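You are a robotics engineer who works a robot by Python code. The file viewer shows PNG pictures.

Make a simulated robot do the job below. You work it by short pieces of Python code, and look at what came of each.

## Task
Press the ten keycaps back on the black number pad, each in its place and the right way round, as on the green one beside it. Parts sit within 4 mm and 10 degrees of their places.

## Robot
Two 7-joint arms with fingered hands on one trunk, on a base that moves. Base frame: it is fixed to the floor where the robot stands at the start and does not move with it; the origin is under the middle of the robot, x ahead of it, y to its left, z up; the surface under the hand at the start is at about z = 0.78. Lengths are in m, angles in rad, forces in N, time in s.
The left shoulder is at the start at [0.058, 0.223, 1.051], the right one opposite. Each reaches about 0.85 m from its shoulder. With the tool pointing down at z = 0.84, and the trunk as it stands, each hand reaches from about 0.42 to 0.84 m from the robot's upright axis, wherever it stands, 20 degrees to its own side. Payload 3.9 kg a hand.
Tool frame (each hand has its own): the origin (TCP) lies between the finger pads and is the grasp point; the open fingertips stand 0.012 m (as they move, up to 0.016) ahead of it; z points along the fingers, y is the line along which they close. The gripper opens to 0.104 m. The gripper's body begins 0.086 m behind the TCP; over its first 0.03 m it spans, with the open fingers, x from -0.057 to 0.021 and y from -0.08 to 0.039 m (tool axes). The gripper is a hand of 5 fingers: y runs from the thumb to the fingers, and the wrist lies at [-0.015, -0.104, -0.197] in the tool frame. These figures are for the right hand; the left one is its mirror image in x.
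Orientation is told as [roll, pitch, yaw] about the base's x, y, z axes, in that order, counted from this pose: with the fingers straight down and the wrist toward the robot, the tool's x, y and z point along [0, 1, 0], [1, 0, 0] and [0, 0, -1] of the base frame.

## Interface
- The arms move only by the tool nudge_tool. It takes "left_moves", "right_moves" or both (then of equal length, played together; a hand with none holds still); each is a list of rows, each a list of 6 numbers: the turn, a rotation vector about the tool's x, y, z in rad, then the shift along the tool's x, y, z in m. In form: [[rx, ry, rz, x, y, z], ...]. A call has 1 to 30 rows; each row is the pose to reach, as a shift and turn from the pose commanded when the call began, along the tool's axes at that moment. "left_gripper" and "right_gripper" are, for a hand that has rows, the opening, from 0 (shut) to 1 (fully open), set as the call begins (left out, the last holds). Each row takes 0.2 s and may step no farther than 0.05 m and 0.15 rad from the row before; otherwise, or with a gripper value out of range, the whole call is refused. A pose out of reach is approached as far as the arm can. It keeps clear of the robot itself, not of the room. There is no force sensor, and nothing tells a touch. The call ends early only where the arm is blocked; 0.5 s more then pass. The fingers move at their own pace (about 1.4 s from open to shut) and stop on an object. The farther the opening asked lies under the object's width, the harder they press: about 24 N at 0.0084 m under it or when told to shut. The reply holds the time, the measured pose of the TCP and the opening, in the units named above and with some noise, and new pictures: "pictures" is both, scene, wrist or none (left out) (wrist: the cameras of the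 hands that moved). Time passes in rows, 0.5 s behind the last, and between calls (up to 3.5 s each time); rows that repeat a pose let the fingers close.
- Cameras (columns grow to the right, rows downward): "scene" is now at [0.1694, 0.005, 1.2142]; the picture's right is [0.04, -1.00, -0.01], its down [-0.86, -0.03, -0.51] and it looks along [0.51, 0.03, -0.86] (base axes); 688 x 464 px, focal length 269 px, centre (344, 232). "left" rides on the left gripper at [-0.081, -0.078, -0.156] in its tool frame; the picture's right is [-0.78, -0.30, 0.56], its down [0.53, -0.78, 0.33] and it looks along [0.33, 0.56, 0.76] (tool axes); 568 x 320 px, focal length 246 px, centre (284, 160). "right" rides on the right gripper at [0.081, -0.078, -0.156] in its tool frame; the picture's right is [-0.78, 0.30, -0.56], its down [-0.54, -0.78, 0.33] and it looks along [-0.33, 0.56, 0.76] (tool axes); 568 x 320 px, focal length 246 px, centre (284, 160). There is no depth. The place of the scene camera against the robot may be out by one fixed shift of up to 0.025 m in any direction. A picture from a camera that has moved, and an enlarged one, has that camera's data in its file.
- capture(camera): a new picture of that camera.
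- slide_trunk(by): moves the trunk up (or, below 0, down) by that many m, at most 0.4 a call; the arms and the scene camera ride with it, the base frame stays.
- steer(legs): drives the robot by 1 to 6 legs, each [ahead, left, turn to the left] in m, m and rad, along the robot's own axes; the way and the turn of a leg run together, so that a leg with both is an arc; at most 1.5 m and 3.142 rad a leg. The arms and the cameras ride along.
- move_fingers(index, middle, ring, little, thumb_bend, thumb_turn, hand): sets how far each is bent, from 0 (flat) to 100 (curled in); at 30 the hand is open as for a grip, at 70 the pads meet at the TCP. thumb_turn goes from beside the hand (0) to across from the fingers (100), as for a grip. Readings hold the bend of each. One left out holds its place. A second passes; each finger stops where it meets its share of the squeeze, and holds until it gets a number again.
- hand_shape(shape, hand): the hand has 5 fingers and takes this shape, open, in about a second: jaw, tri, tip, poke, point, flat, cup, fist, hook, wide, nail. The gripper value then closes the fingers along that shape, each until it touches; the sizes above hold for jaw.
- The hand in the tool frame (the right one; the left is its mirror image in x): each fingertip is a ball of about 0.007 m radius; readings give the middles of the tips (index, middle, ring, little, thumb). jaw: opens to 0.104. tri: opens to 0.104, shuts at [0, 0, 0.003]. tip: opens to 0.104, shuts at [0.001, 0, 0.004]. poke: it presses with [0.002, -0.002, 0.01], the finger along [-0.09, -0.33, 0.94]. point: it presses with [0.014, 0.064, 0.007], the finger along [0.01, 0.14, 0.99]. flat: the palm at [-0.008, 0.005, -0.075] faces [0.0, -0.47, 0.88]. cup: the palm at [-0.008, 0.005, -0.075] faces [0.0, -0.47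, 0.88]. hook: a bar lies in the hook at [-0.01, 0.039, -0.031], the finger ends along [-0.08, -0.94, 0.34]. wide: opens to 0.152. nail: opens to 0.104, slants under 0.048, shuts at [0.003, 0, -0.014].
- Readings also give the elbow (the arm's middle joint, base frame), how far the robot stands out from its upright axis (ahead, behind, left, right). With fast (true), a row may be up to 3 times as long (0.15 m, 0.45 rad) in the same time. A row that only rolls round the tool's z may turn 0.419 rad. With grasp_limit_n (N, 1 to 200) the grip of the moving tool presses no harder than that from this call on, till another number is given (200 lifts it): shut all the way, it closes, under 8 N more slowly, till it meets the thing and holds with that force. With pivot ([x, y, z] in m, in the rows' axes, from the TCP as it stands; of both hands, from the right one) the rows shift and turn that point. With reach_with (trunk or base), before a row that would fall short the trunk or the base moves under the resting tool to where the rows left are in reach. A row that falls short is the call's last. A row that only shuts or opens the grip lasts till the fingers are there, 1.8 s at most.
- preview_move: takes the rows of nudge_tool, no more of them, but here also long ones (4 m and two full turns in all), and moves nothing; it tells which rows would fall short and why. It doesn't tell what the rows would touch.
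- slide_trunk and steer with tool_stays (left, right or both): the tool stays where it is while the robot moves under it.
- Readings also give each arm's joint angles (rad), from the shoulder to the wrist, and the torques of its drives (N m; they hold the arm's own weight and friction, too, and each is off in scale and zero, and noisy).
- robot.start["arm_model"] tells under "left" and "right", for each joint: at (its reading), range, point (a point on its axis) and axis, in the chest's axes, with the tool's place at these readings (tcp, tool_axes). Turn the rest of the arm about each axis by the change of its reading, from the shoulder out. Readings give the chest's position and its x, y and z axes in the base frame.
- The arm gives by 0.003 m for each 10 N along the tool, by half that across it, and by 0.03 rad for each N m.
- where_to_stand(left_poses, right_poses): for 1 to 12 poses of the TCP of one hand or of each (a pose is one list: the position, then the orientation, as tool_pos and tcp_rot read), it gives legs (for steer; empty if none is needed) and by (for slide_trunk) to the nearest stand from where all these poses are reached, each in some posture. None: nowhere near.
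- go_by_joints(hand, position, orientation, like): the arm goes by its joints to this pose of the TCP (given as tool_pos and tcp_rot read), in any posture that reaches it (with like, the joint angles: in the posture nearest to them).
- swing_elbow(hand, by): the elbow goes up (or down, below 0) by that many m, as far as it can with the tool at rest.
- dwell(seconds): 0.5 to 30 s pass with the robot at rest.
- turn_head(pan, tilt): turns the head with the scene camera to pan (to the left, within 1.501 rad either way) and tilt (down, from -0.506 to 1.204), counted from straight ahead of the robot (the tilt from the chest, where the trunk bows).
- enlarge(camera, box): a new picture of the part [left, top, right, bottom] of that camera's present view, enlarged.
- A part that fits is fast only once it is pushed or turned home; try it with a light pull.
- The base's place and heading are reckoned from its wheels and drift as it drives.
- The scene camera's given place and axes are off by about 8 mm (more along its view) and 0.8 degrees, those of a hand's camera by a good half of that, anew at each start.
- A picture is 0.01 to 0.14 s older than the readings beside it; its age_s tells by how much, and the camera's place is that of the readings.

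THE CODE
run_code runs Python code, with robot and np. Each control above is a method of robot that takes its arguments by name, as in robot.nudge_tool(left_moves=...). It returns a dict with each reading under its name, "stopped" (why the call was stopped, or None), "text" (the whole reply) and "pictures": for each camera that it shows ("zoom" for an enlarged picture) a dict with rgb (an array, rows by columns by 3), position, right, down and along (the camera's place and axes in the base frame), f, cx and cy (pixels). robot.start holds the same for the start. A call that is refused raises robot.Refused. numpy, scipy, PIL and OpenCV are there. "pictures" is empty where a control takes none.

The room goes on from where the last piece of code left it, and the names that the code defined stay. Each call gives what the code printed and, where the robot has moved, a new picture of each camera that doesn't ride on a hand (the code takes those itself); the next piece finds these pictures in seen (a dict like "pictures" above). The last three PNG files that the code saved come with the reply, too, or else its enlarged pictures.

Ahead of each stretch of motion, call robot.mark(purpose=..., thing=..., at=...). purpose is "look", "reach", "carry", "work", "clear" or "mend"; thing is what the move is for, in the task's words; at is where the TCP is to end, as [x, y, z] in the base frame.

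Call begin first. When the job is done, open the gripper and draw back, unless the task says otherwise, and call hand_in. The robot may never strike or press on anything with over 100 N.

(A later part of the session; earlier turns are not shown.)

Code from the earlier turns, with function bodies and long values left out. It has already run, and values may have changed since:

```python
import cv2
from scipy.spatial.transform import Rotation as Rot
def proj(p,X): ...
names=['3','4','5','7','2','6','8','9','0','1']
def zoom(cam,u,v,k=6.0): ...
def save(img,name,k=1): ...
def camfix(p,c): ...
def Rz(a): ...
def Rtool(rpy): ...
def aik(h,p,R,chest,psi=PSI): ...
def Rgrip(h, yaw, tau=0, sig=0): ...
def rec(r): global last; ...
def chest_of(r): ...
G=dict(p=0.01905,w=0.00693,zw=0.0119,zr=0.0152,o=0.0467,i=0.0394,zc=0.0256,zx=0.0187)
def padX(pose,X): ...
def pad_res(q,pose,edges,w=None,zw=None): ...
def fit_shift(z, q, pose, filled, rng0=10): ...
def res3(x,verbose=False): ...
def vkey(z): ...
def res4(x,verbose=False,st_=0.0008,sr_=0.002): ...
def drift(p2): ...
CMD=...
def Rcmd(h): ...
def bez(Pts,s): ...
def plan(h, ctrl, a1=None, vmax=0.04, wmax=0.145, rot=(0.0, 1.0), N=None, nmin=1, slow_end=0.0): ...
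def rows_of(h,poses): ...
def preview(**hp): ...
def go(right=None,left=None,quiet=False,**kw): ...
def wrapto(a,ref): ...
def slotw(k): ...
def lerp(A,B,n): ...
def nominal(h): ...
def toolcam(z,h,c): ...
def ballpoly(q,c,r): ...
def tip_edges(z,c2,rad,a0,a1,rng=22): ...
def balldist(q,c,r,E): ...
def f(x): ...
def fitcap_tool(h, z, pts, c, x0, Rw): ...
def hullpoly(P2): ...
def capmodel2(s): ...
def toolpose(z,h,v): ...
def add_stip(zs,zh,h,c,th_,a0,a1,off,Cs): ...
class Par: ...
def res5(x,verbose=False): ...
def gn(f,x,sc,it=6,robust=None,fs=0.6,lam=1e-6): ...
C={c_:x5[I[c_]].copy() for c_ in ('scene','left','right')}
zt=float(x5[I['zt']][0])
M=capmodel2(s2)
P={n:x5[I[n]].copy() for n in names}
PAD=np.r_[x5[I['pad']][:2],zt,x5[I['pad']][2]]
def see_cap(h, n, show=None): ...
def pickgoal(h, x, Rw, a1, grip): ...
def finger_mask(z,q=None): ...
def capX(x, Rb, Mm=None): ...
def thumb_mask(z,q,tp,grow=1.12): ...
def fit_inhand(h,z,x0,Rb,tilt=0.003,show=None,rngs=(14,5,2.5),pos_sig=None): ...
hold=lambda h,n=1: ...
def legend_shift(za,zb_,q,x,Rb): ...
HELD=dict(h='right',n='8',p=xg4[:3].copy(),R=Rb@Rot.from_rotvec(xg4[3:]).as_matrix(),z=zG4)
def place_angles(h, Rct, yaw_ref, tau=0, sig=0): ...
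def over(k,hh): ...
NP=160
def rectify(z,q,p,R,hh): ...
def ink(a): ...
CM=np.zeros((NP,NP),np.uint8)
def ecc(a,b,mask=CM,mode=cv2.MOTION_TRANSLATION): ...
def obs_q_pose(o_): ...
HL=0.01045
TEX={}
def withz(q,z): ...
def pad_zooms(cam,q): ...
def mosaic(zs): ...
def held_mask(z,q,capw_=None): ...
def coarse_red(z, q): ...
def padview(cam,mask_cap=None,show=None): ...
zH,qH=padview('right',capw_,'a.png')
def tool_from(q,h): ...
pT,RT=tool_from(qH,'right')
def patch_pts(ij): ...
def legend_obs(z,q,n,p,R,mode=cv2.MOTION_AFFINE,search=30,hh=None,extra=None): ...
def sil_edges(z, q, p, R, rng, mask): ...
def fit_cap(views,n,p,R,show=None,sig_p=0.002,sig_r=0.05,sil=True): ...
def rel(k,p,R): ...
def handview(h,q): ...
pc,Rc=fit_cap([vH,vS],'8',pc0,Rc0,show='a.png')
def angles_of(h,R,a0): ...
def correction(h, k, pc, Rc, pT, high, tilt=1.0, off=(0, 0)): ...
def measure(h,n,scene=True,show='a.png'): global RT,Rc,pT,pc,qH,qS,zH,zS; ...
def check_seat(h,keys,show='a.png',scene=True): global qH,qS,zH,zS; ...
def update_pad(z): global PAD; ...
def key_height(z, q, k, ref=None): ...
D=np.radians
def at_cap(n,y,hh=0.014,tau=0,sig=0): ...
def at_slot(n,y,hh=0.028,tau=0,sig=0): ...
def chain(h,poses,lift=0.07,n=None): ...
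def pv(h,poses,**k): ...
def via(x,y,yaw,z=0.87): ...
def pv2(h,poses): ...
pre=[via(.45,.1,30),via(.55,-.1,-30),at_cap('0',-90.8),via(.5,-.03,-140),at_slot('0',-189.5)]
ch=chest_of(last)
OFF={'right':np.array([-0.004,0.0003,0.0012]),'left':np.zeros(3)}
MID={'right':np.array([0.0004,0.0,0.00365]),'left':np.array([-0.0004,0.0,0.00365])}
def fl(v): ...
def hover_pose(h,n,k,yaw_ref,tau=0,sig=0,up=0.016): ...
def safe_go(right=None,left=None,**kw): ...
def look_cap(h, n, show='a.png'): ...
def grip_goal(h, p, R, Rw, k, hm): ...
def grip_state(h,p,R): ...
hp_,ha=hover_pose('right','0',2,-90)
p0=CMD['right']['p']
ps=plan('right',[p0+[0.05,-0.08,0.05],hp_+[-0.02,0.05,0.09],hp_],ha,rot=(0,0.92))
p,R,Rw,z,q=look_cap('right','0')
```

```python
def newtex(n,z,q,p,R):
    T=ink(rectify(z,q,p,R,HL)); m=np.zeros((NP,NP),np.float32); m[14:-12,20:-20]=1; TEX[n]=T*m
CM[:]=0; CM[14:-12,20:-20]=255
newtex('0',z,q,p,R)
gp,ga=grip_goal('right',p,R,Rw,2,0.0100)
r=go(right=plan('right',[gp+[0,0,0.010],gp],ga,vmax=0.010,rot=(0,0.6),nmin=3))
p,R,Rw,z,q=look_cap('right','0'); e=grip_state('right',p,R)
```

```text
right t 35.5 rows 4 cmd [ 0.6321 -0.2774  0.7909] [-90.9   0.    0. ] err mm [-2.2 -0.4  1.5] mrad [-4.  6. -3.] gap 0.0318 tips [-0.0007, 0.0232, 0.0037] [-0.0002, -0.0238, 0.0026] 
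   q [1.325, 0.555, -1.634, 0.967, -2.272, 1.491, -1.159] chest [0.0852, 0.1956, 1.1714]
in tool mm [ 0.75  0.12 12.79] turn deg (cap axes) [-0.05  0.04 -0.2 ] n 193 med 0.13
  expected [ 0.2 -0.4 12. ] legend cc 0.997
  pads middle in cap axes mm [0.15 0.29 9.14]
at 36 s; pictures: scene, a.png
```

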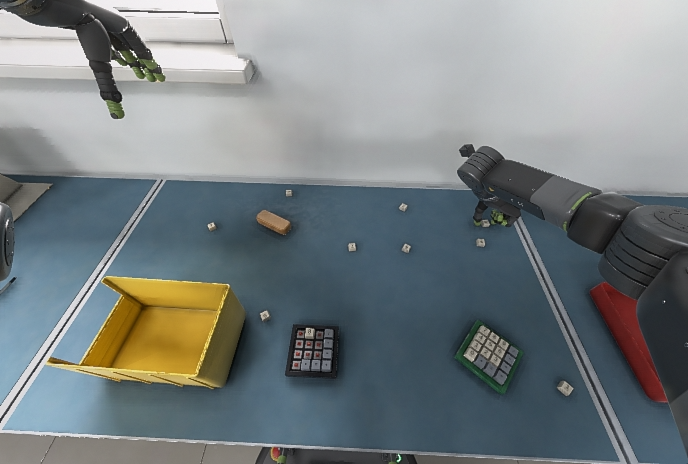

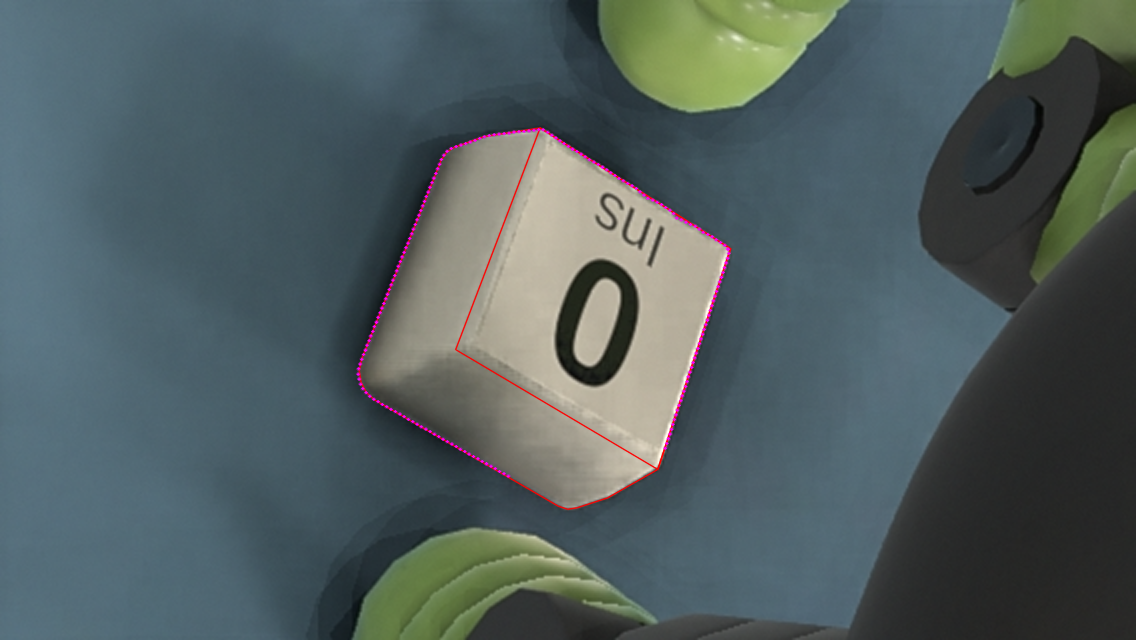

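```python
newtex('0',z,q,p,R)
gp=CMD['right']['p']+[0,0,0.0014]; ga=CMD['right']['a']
r=go(right=[(gp,ga)]*5,right_gripper=0.09,grasp_limit_n=6); print(r['right_bend'])
def inhand(h,n,p,R,show='a.png'):
    z=zoom(h,280,208); q=toolcam(z,h,C[h]); mask=finger_mask(z)|thumb_mask(z,q,np.array(last[h+'_fingertips']))
    p2,R2=fit_cap([(z,q,mask)],n,p,R,show=show); Rw=Rtool(last[h+'_tcp_rot'])
    print('  in tool',(p2*1000).round(2),'turned deg',np.degrees(Rot.from_matrix(R.T@R2).as_rotvec()).round(1),'lean',np.degrees((Rw@R2)[:2,2]).round(1)); grip_state(h,p2,R2)
    HELD.update(h=h,n=n,p=p2,R=R2); return p2,R2
p2,R2=inhand('right','0',p+[0,0.0008,0.0012],R)
```

```text
right t 37.0 rows 5 cmd [ 0.6321 -0.2774  0.7923] [-90.9   0.    0. ] err mm [-2.5 -1.4  1.1] mrad [-4.  6. -3.] gap 0.0165 tips [0.0013, 0.0125, 0.0038] [0.0, -0.0139, 0.0018] 
   q [1.325, 0.559, -1.634, 0.969, -2.272, 1.492, -1.161] chest [0.085, 0.1957, 1.1714]
[66.0, 97.0, 99.0, 100.0, 64.0, 100.0]
  legend cc [0.988] px err [np.float64(0.15)] edges [79]
  in tool [ 1.26 -0.3  14.  ] turned deg [-0.2 -0.6  0.5] lean [-0.3 -0.5]
  pads middle in cap axes mm [-0.16  0.75 10.36]
at 37 s; pictures: scene, a.png
```

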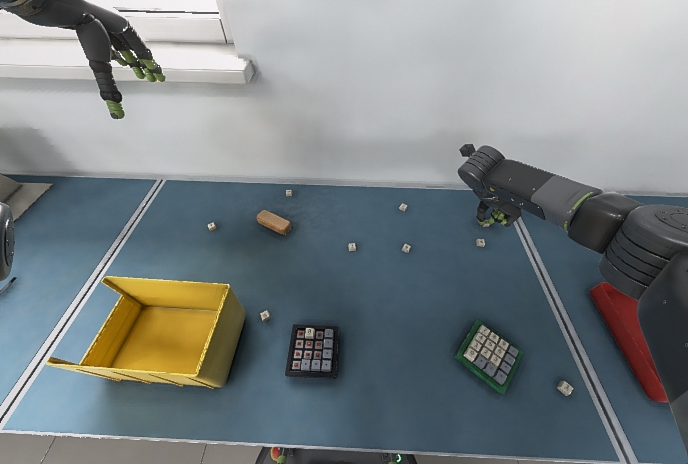

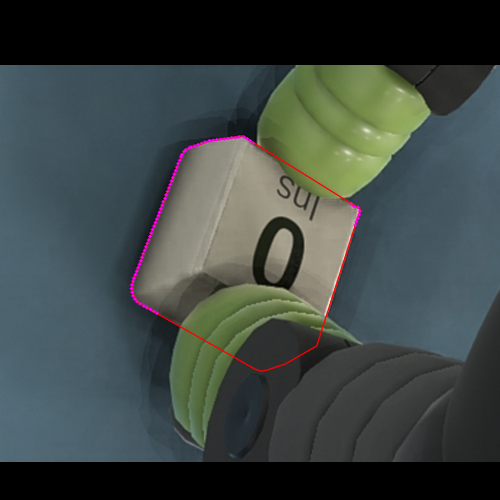

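```python
def carry_goal(h,n,yaw_ref,hh=0.031):
    a=place_angles(h,HELD['R'],D(yaw_ref),*CMD[h]['a'][1:]); return over(n,hh)-Rgrip(h,*a)@HELD['p']-OFF[h],a
def lift_rows(h,steps=(0.003,0.010)): return [(CMD[h]['p']+[0,0,s_],CMD[h]['a'].copy()) for s_ in steps]
def plan_from(h,start,*a,**k):
    keep=CMD[h]; CMD[h]=dict(p=start[0].copy(),a=start[1].copy())
    try: return plan(h,*a,**k)
    finally: CMD[h]=keep
tg,aP=carry_goal('right','0',-189); p0=CMD['right']['p']
ps=lift_rows('right'); ps+=plan_from('right',ps[-1],[p0+[0,0,0.10],tg+[0.03,-0.05,0.075],tg],aP,rot=(0.05,0.92)); print(len(ps),np.degrees(aP))
robot.mark(purpose='carry',thing='keycap 0',at=fl(over('0',G['zb']+0.014)))
r=safe_go(right=ps)
e,a=measure('right','0',scene=False); save(zH['rgb'],'b.png',1.2); save(zoom('scene',314,351)['rgb'],'c.png',1.2)
```

```text
20 [-189.9881    0.        0.    ]
right t 41.6 rows 20 cmd [0.337  0.2366 0.8242] [-190.    0.    0.] err mm [-3.   0.5  1.5] mrad [-7.  9. -2.] gap 0.0096 tips [0.0011, 0.0126, 0.0047] [0.0003, -0.0133, 0.003] 
   q [1.428, -0.023, -1.852, 1.613, -1.096, 1.288, 1.518] chest [0.0856, 0.1968, 1.1738]
right pad view: n 937 med 0.13 corr [ 0.5 -0.2 -0.8  0.6 -1.7 -0.7]
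  legend cc [None] px err [None] edges [1]
  cap 0 vs seat (up,left,high) mm [ 0.4  -0.72 16.49] turn deg [-1.21 -0.38 -0.28]
  in tool [ 1.28 -0.28 14.  ] tool-cmd mm [-3.58 -0.33  2.82] tool-reading [-0.56 -0.8   1.3 ]
at 42 s; pictures: scene, a.png, b.png, c.png
```

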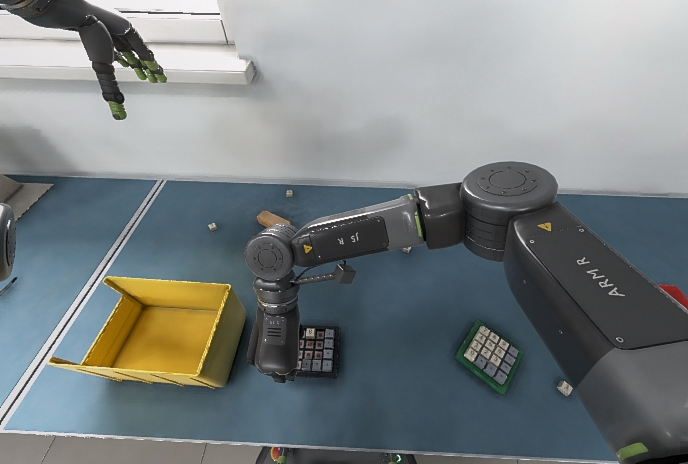

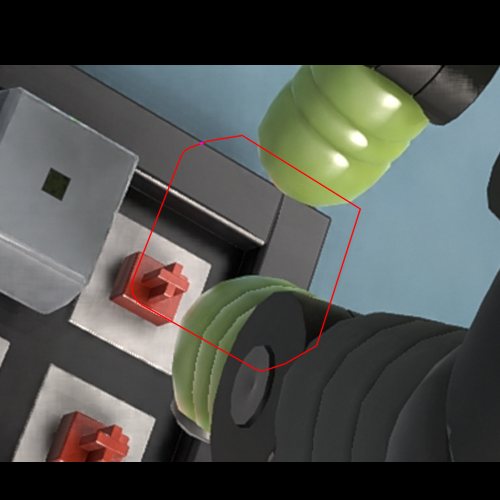

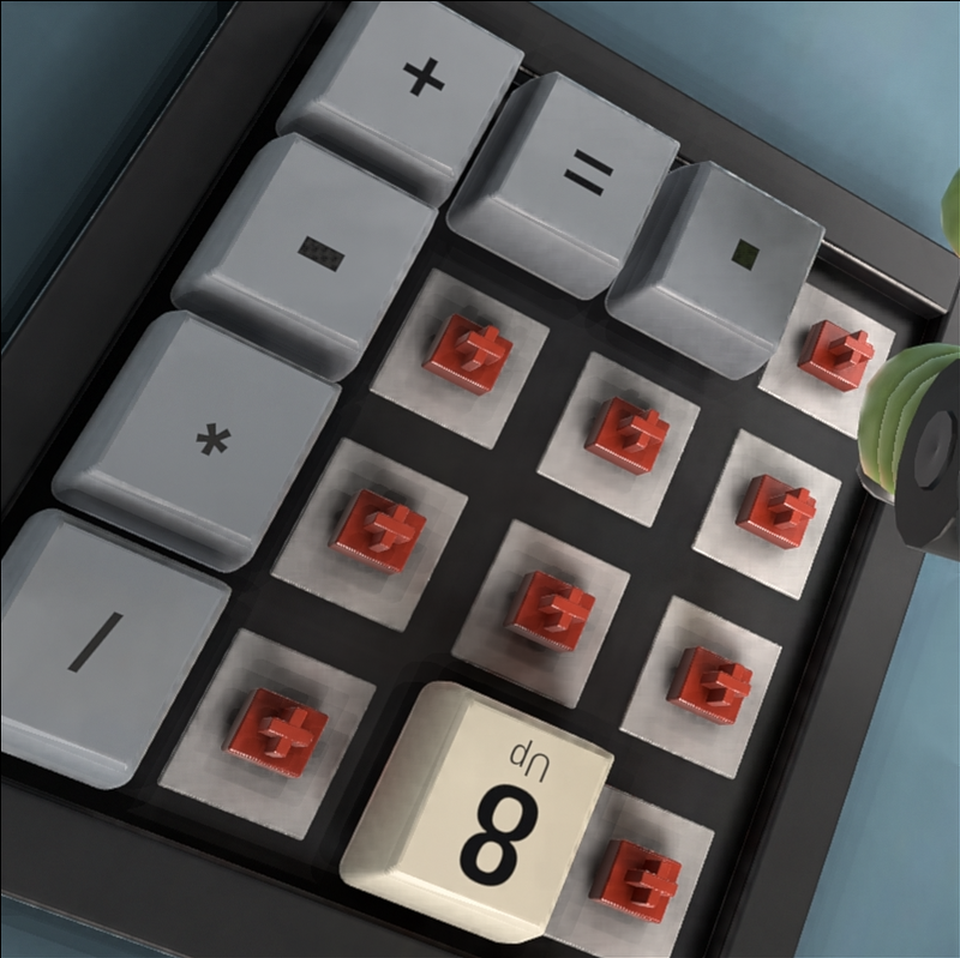

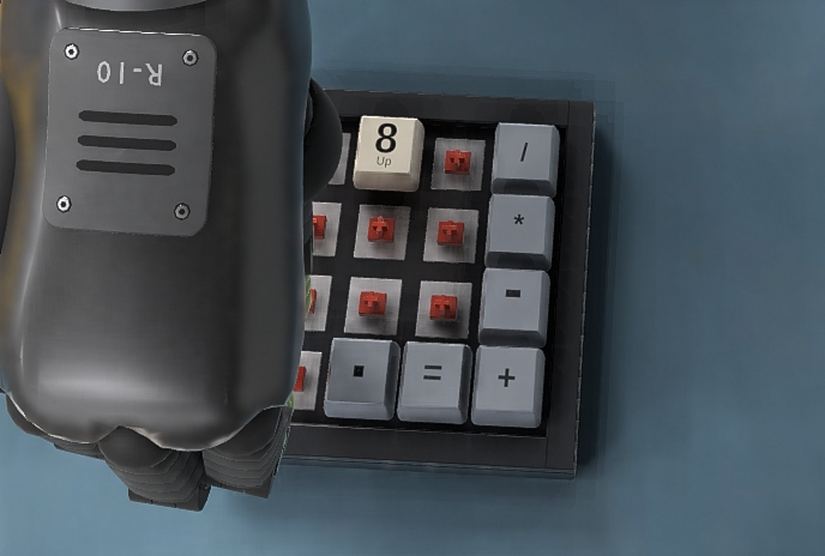

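```python
Lq=robot.capture(camera='left')['pictures']['left']; Rq=robot.capture(camera='right')['pictures']['right']
save(np.vstack([Lq['rgb'],Rq['rgb']]),'a.png',2)
print(proj(camfix(Lq,C['left']),np.r_[P['0'][:2],zt]),proj(camfix(Rq,C['right']),np.r_[P['0'][:2],zt]))
save(zoom('scene',430,250,2.5)['rgb'],'b.png',1.5)
```

```text
[900.7333 -72.4232] [1095.9363  -11.3921]
at 42 s; pictures: a.png, b.png
```

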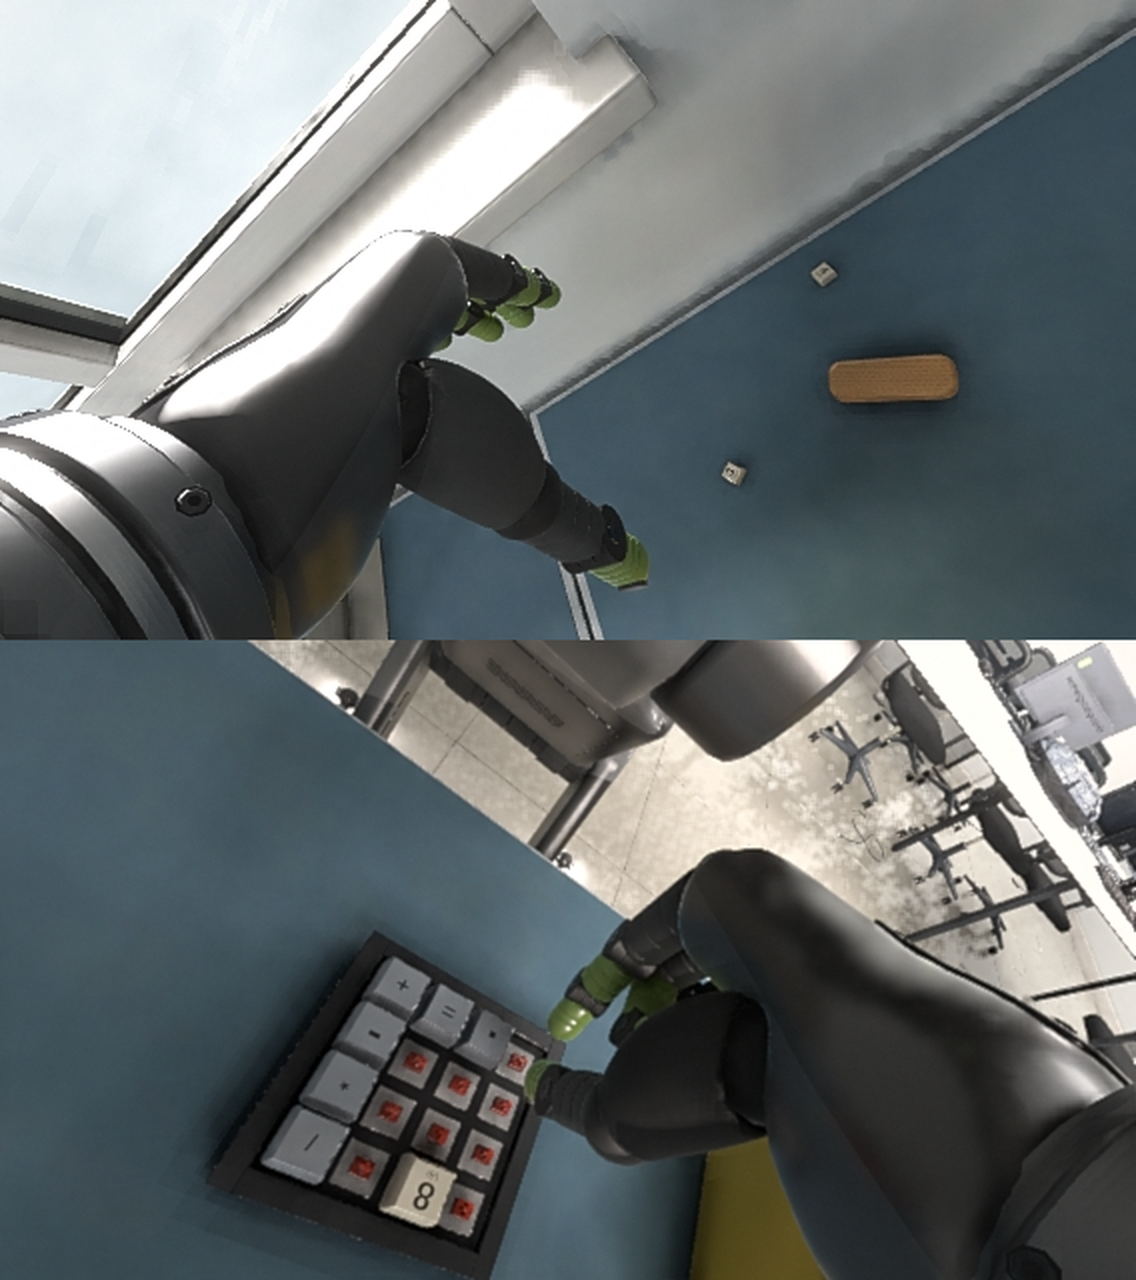

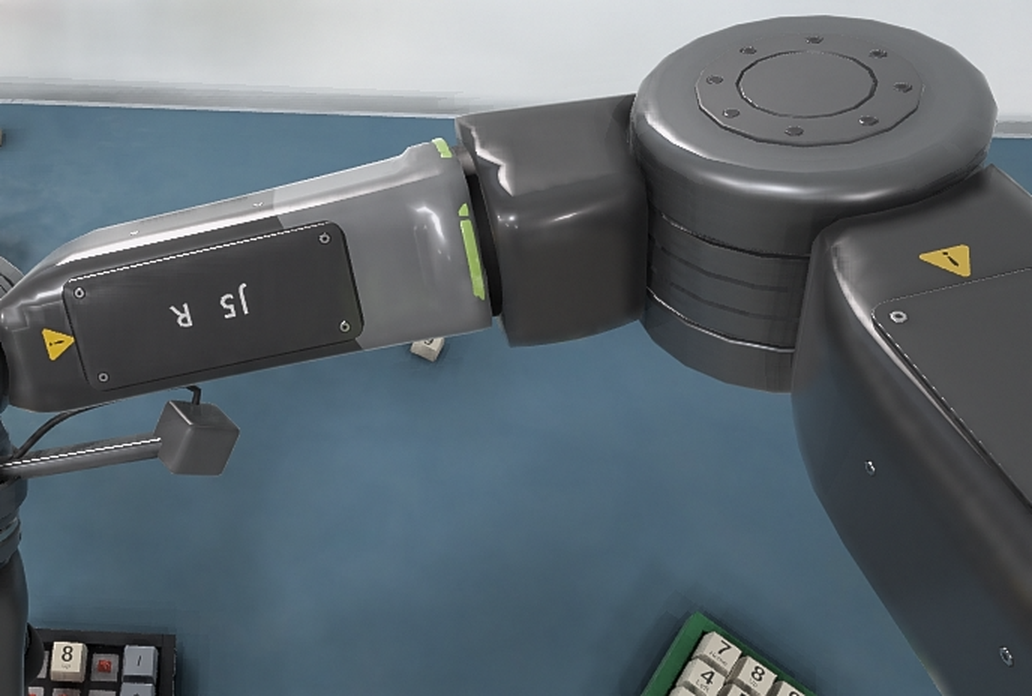

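```python
hp_,ha=hover_pose('right','0',2,-90,up=0.045); p0=CMD['right']['p']
ps=plan('right',[p0+[0.02,-0.04,0.07],hp_+[-0.02,0.05,0.04],hp_],ha,rot=(0.05,0.95)); print(len(ps))
robot.mark(purpose='mend',thing='keycap 0',at=fl(np.r_[P['0'][:2],zt+0.014]))
r=safe_go(right=ps,right_gripper=0.30)
save(robot.capture(camera='right')['pictures']['right']['rgb'],'b.png',1.5)
p,R,Rw,z,q=look_cap('right','0'); grip_state('right',p,R)
```

```text
18
right t 45.6 rows 18 cmd [ 0.6337 -0.2778  0.8383] [-90.9   0.    0. ] err mm [-2.  -2.1  2.2] mrad [-6.  6. -2.] gap 0.0298 tips [-0.0002, 0.0216, 0.0038] [0.0002, -0.0236, 0.0029] 
   q [1.658, 0.538, -2.159, 1.066, -1.873, 1.37, -1.066] chest [0.0859, 0.1948, 1.1695]
in tool mm [-1.17 -2.58 61.08] turn deg (cap axes) [-0.02  0.02  3.47] n 193 med 0.1
  expected [-1.3 -2.8 60.1] legend cc 0.997
  pads middle in cap axes mm [-2.37 -1.79 57.43]
at 46 s; pictures: scene, b.png, a.png
```

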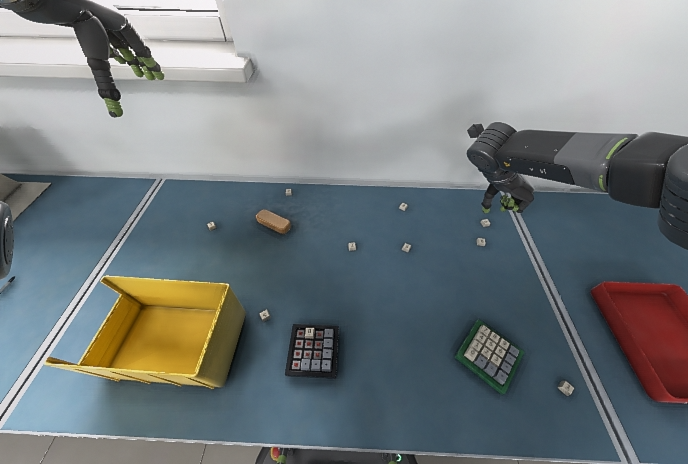

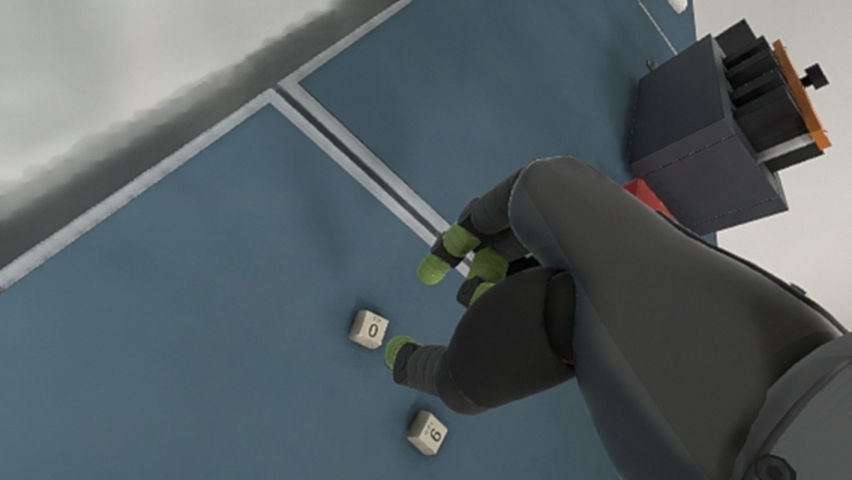

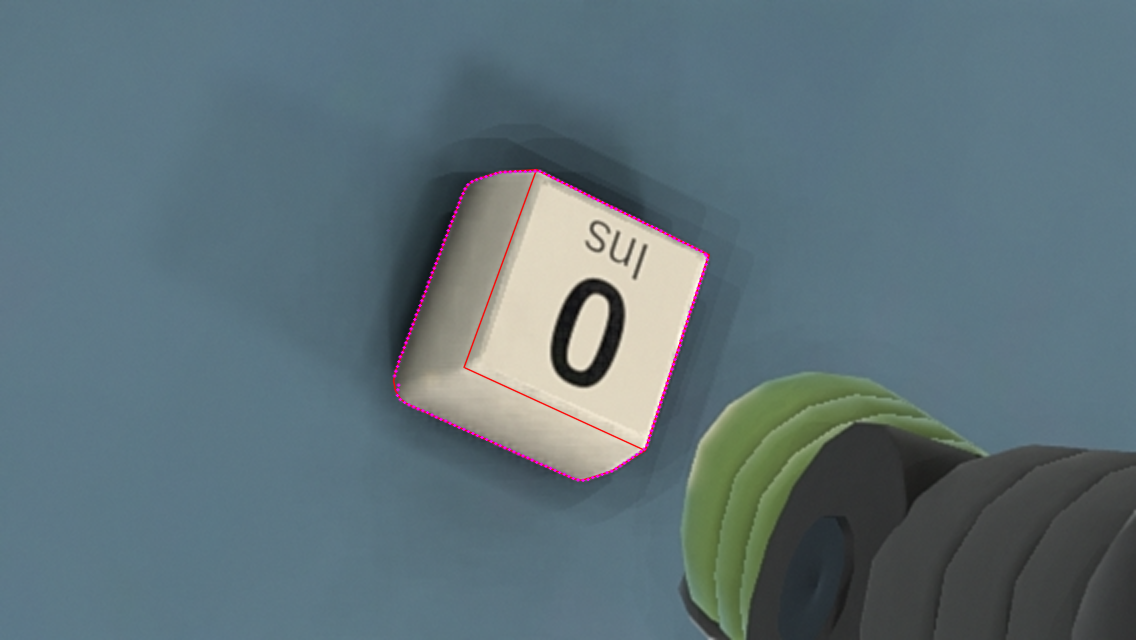

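```python
up=Rw@R[:,0]; P['0'][2]=np.arctan2(up[1],up[0])
gp,ga=grip_goal('right',p,R,Rw,2,0.0098)
r=go(right=plan('right',[gp+[0,0,0.02],gp],ga,vmax=0.014,rot=(0,0.6),nmin=3))
p,R,Rw,z,q=look_cap('right','0'); e=grip_state('right',p,R)
def close_and_lift(h,n,p,R,lift=0.012,lim=5):
    r=go(**{h:hold(h,2),h+'_gripper':0.0},grasp_limit_n=lim,quiet=True); print('closed: gap',r[h+'_finger_gap'],r[h+'_fingertips'][0],r[h+'_fingertips'][4],r[h+'_bend'])
    p2,R2=inhand(h,n,p,R,show='b.png')
    r=go(**{h:lift_rows(h,(lift*0.2,lift*0.6,lift))},quiet=True); print('lifted: gap',r[h+'_finger_gap'],r[h+'_fingertips'][0],r[h+'_fingertips'][4],r[h+'_bend'])
    return inhand(h,n,p2,R2,show='c.png')
if 8.7<e[2]*1000<10.0 and np.abs(e[:2]).max()<0.0015:
    p2,R2=close_and_lift('right','0',p,R)
```

```text
right t 46.9 rows 5 cmd [ 0.6318 -0.2755  0.7907] [-87.3   0.    0. ] err mm [-3.3 -1.1  1.9] mrad [-0.  8. -4.] gap 0.0298 tips [-0.0002, 0.0216, 0.0038] [0.0002, -0.0236, 0.0029] 
   q [1.566, 0.518, -2.168, 1.026, -1.913, 1.269, -1.066] chest [0.0857, 0.1949, 1.1695]
in tool mm [ 0.41  0.65 12.6 ] turn deg (cap axes) [-0.02  0.03 -0.03] n 192 med 0.13
  expected [ 1.6  0.9 12.2] legend cc 0.999
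  pads middle in cap axes mm [ 0.65 -0.06  8.95]
closed: gap 0.0096 [0.0004, 0.0127, 0.0052] [0.0002, -0.0146, 0.0035] [63.0, 93.0, 95.0, 96.0, 65.0, 100.0]
  legend cc [0.994] px err [np.float64(0.09)] edges [79]
  in tool [ 0.11 -0.23 12.67] turned deg [ 0.1 -1.7  0.6] lean [ 0.1 -1.8]
  pads middle in cap axes mm [ 0.04 -0.35  9.02]
lifted: gap 0.0112 [0.0003, 0.0129, 0.0039] [-0.0003, -0.0139, 0.0035] [64.0, 98.0, 100.0, 100.0, 66.0, 100.0]
  legend cc [0.994] px err [np.float64(0.07)] edges [77]
  in tool [ 0.4  -0.01 12.6 ] turned deg [ 0.  -0.4 -0.3] lean [ 0.1 -2.2]
  pads middle in cap axes mm [ 0.32 -0.05  8.95]
at 49 s; pictures: scene, a.png, b.png, c.png
```

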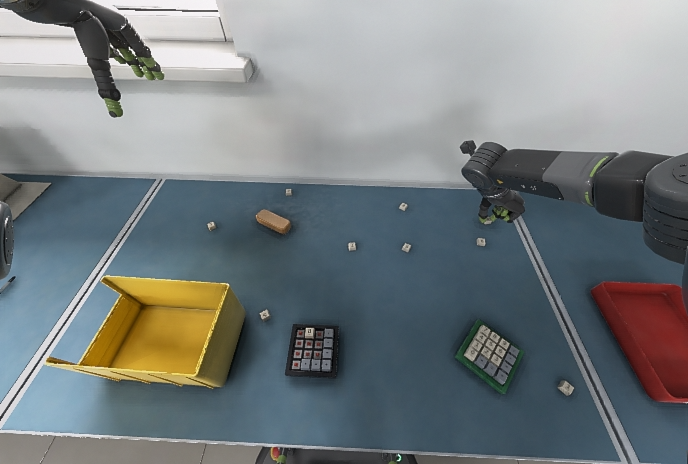

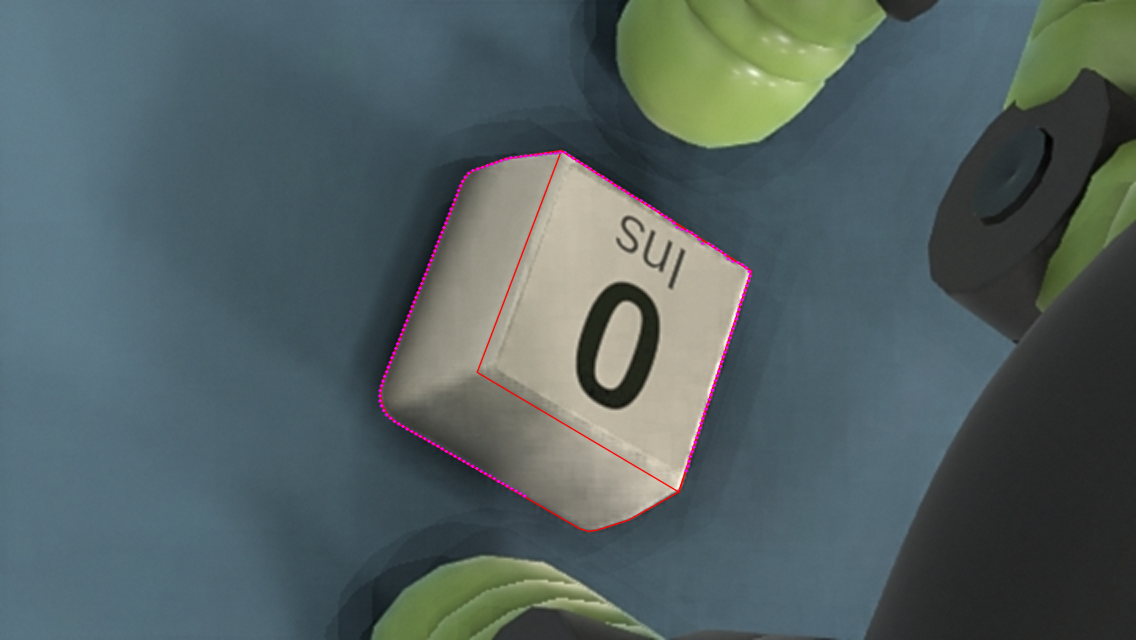

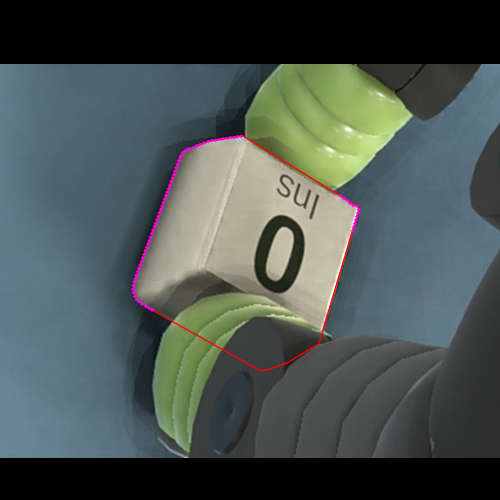

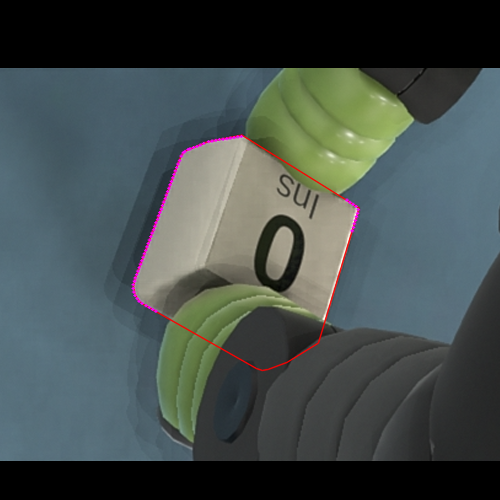

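```python
tg,aP=carry_goal('right','0',-189,hh=0.030); p0=CMD['right']['p']
ps=plan('right',[p0+[0,0,0.08],tg+[0.03,-0.05,0.07],tg],aP,rot=(0.03,0.92)); print(len(ps),np.degrees(aP))
robot.mark(purpose='carry',thing='keycap 0',at=fl(over('0',G['zb']+0.013)))
r=safe_go(right=ps)
e,a=measure('right','0',scene=False)
```

```text
18 [-189.9841    0.        0.    ]
right t 53.5 rows 18 cmd [0.3372 0.2357 0.8218] [-190.    0.    0.] err mm [-2.8  0.2  2. ] mrad [ 1.  9. -1.] gap 0.0105 tips [0.0003, 0.0129, 0.0039] [0.0, -0.0133, 0.0031] 
   q [1.457, -0.023, -1.881, 1.62, -1.063, 1.257, 1.491] chest [0.0849, 0.1969, 1.17]
right pad view: n 914 med 0.12 corr [-0.3 -0.5 -0.2  0.4 -1.4  1.8]
  legend cc [0.962] px err [np.float64(0.71)] edges [63]
  cap 0 vs seat (up,left,high) mm [ 1.17 -0.84 14.31] turn deg [-0.51 -2.13  0.3 ]
  in tool [ 0.26 -0.14 13.08] tool-cmd mm [-3.01 -0.84  2.13] tool-reading [-0.24 -1.    0.11]
at 54 s; pictures: scene, a.png
```

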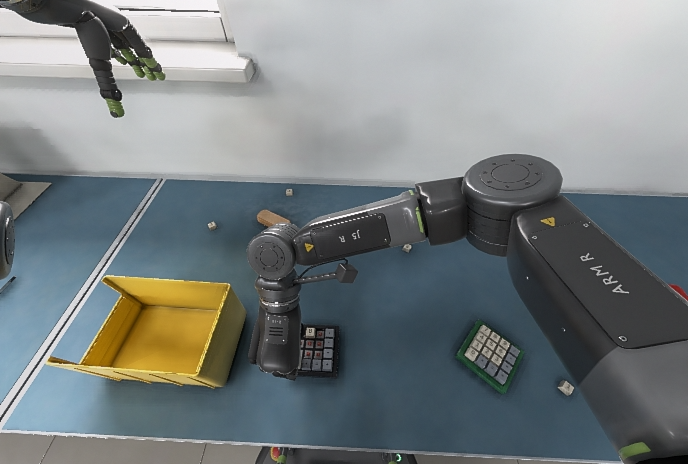

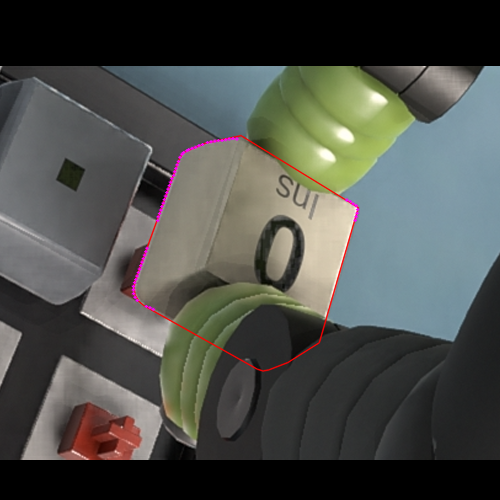

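```python
gp,ga=correction('right','0',pc,Rc,pT,0.0038,tilt=0.9); print(gp-CMD['right']['p'],np.degrees(ga))
r=go(right=plan('right',[gp+[0,0,0.008],gp],ga,vmax=0.007,rot=(0,0.6),nmin=3))
e,a=measure('right','0',scene=False)
```

```text
[-0.0006  0.0008 -0.0105] [-190.2871    0.4375    1.9265]
right t 54.7 rows 4 cmd [0.3366 0.2366 0.8113] [-190.3    0.4    1.9] err mm [-1.9  0.2  2.6] mrad [-4.  6. -2.] gap 0.0105 tips [0.0012, 0.0127, 0.004] [0.0008, -0.0143, 0.0031] 
   q [1.426, -0.021, -1.887, 1.585, -1.054, 1.262, 1.457] chest [0.0849, 0.1969, 1.17]
right pad view: n 895 med 0.14 corr [-0.9 -0.7 -1.1  1.8 -2.3  0.3]
  legend cc [0.964] px err [np.float64(0.51)] edges [39]
  cap 0 vs seat (up,left,high) mm [ 0.61 -0.69  4.09] turn deg [ 0.   -0.56 -0.08]
  in tool [ 0.32 -0.3  12.86] tool-cmd mm [-2.72 -1.46  2.22] tool-reading [-0.86 -1.69 -0.42]
at 55 s; pictures: scene, a.png
```

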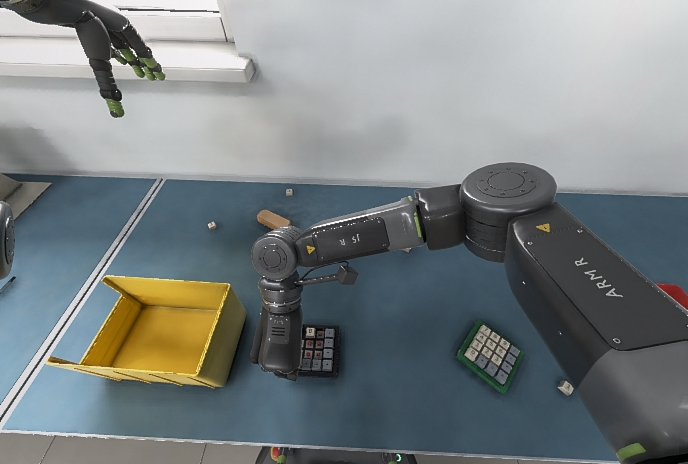

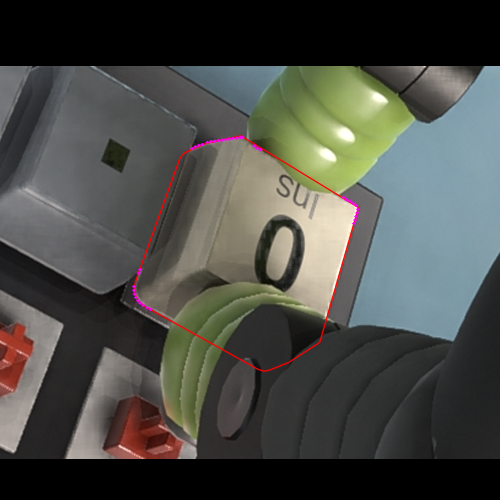

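```python
gp,ga=correction('right','0',pc,Rc,pT,0.0024,tilt=0); ga=CMD['right']['a']; print(gp-CMD['right']['p'])
p0=CMD['right']['p']; mid=np.r_[gp[:2],p0[2]]
r=go(right=[(mid,ga),(gp,ga)])
e,a=measure('right','0',scene=False)
```

```text
[-0.0005  0.0008 -0.0017]
right t 55.4 rows 2 cmd [0.3361 0.2374 0.8096] [-190.3    0.4    1.9] err mm [-2.2 -3.   2.1] mrad [-4.  4. -2.] gap 0.0106 tips [0.0012, 0.0127, 0.004] [0.0021, -0.0141, 0.0031] 
   q [1.424, -0.021, -1.888, 1.585, -1.054, 1.26, 1.457] chest [0.0849, 0.1969, 1.17]
right pad view: n 878 med 0.15 corr [ 0.2 -0.8 -0.7  1.  -1.8 -0.7]
  legend cc [0.979] px err [np.float64(0.35)] edges [25]
  cap 0 vs seat (up,left,high) mm [ 0.59 -0.94  3.39] turn deg [ 1.62 -0.45 -2.7 ]
  in tool [ 0.48 -0.42 12.78] tool-cmd mm [-2.4  -2.31  3.13] tool-reading [-0.22  0.65  1.  ]
at 55 s; pictures: scene, a.png
```

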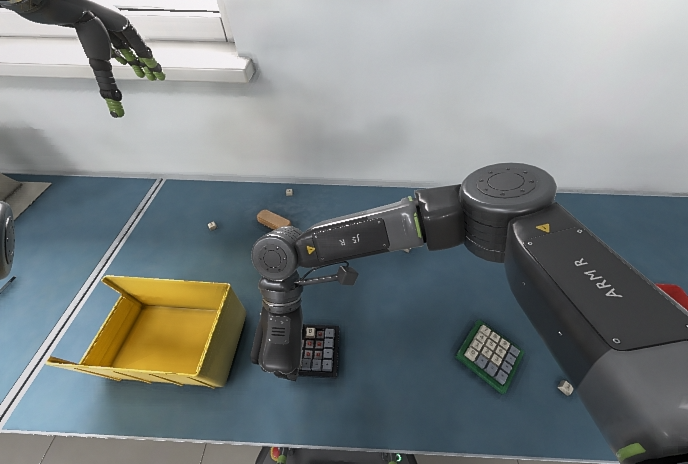

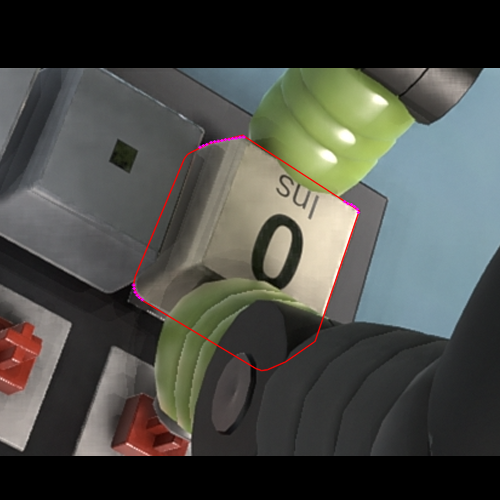

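```python
gp,ga=correction('right','0',pc,Rc,pT,0.0018,tilt=0); print(gp-CMD['right']['p'],np.degrees(ga))
p0=CMD['right']['p']; mid=np.r_[gp[:2],p0[2]]
r=go(right=[(mid,ga),(mid,ga),(gp,ga)])
e,a=measure('right','0',scene=False)
```

```text
[-0.0004  0.001  -0.0016] [-187.5889    0.4375    1.9265]
right t 56.5 rows 3 cmd [0.3356 0.2384 0.808 ] [-187.6    0.4    1.9] err mm [-1.2 -0.9  2.1] mrad [-5.  7. -5.] gap 0.0124 tips [0.0004, 0.0118, 0.0037] [-0.0003, -0.0136, 0.0036] 
   q [1.37, -0.03, -1.845, 1.56, -1.11, 1.33, 1.445] chest [0.0849, 0.1977, 1.1714]
right pad view: n 918 med 0.14 corr [ 0.1 -0.2 -1.   0.6 -0.6 -0.9]
  legend cc [0.975] px err [np.float64(0.25)] edges [42]
  cap 0 vs seat (up,left,high) mm [-0.29  0.27  1.74] turn deg [-1.17  0.62  3.44]
  in tool [ 0.53 -0.76 12.59] tool-cmd mm [-2.97 -1.88  2.89] tool-reading [-1.73 -0.99  0.77]
at 56 s; pictures: scene, a.png
```

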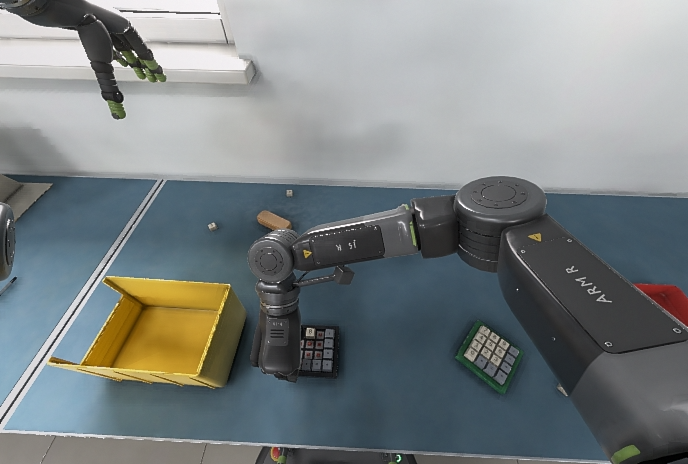

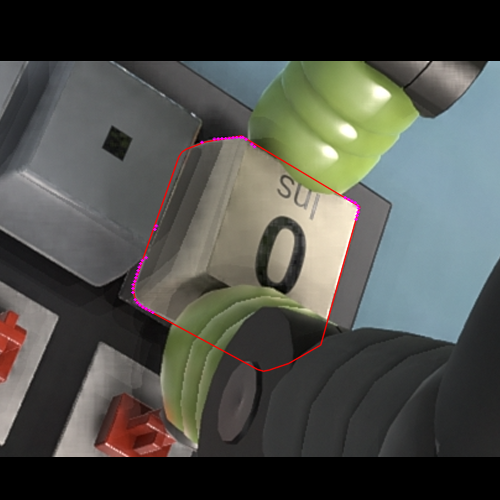

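```python
r=go(right=hold('right',1),right_gripper=0.21)
def look_slot(h,n,p=None,R=None,show='a.png'):
    global zH,qH,pT,RT,pc,Rc
    p=over(n,G['zb']+0.002) if p is None else p; R=Rz(PAD[3]) if R is None else R
    zH,qH=padview(h,M@R.T+p); pT,RT=tool_from(qH,h)
    u,v=proj(dict(qH,f=245.8,cx=284.,cy=160.),p+[0,0,.006]); z=zoom(h,u,v); mask=finger_mask(z)|thumb_mask(z,toolcam(z,h,C[h]),np.array(last[h+'_fingertips']))
    pc,Rc=fit_cap([(z,withz(qH,z),mask)],n,p,R,show=show); e,a=rel(n,pc,Rc)
    d=qH['position']-pc; d=Rz(PAD[3]).T@d; d/=d[2]; s_=-(e[:2]@d[:2])/(d[:2]@d[:2]); print('  if centred along the ray:',((e+s_*d)*1000).round(2))
    return e,a
e,a=look_slot('right','0',pc,Rc); save(zH['rgb'],'b.png',1.2)
```

```text
right t 58.0 rows 1 cmd [0.3356 0.2384 0.808 ] [-187.6    0.4    1.9] err mm [-1.3 -1.   2.1] mrad [-3.  7. -5.] gap 0.0243 tips [0.0012, 0.017, 0.0043] [-0.0007, -0.0211, 0.0032] 
   q [1.37, -0.028, -1.845, 1.562, -1.11, 1.328, 1.445] chest [0.0849, 0.1978, 1.1713]
right pad view: n 902 med 0.15 corr [ 0.1 -0.2 -1.   0.6 -0.8 -0.8]
  legend cc [0.994] px err [np.float64(0.05)] edges [98]
  cap 0 vs seat (up,left,high) mm [ 0.36 -0.36  1.58] turn deg [-0.31 -0.62  4.05]
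  if centred along the ray: [-0.02 -0.02  0.84]
at 58 s; pictures: scene, a.png, b.png
```

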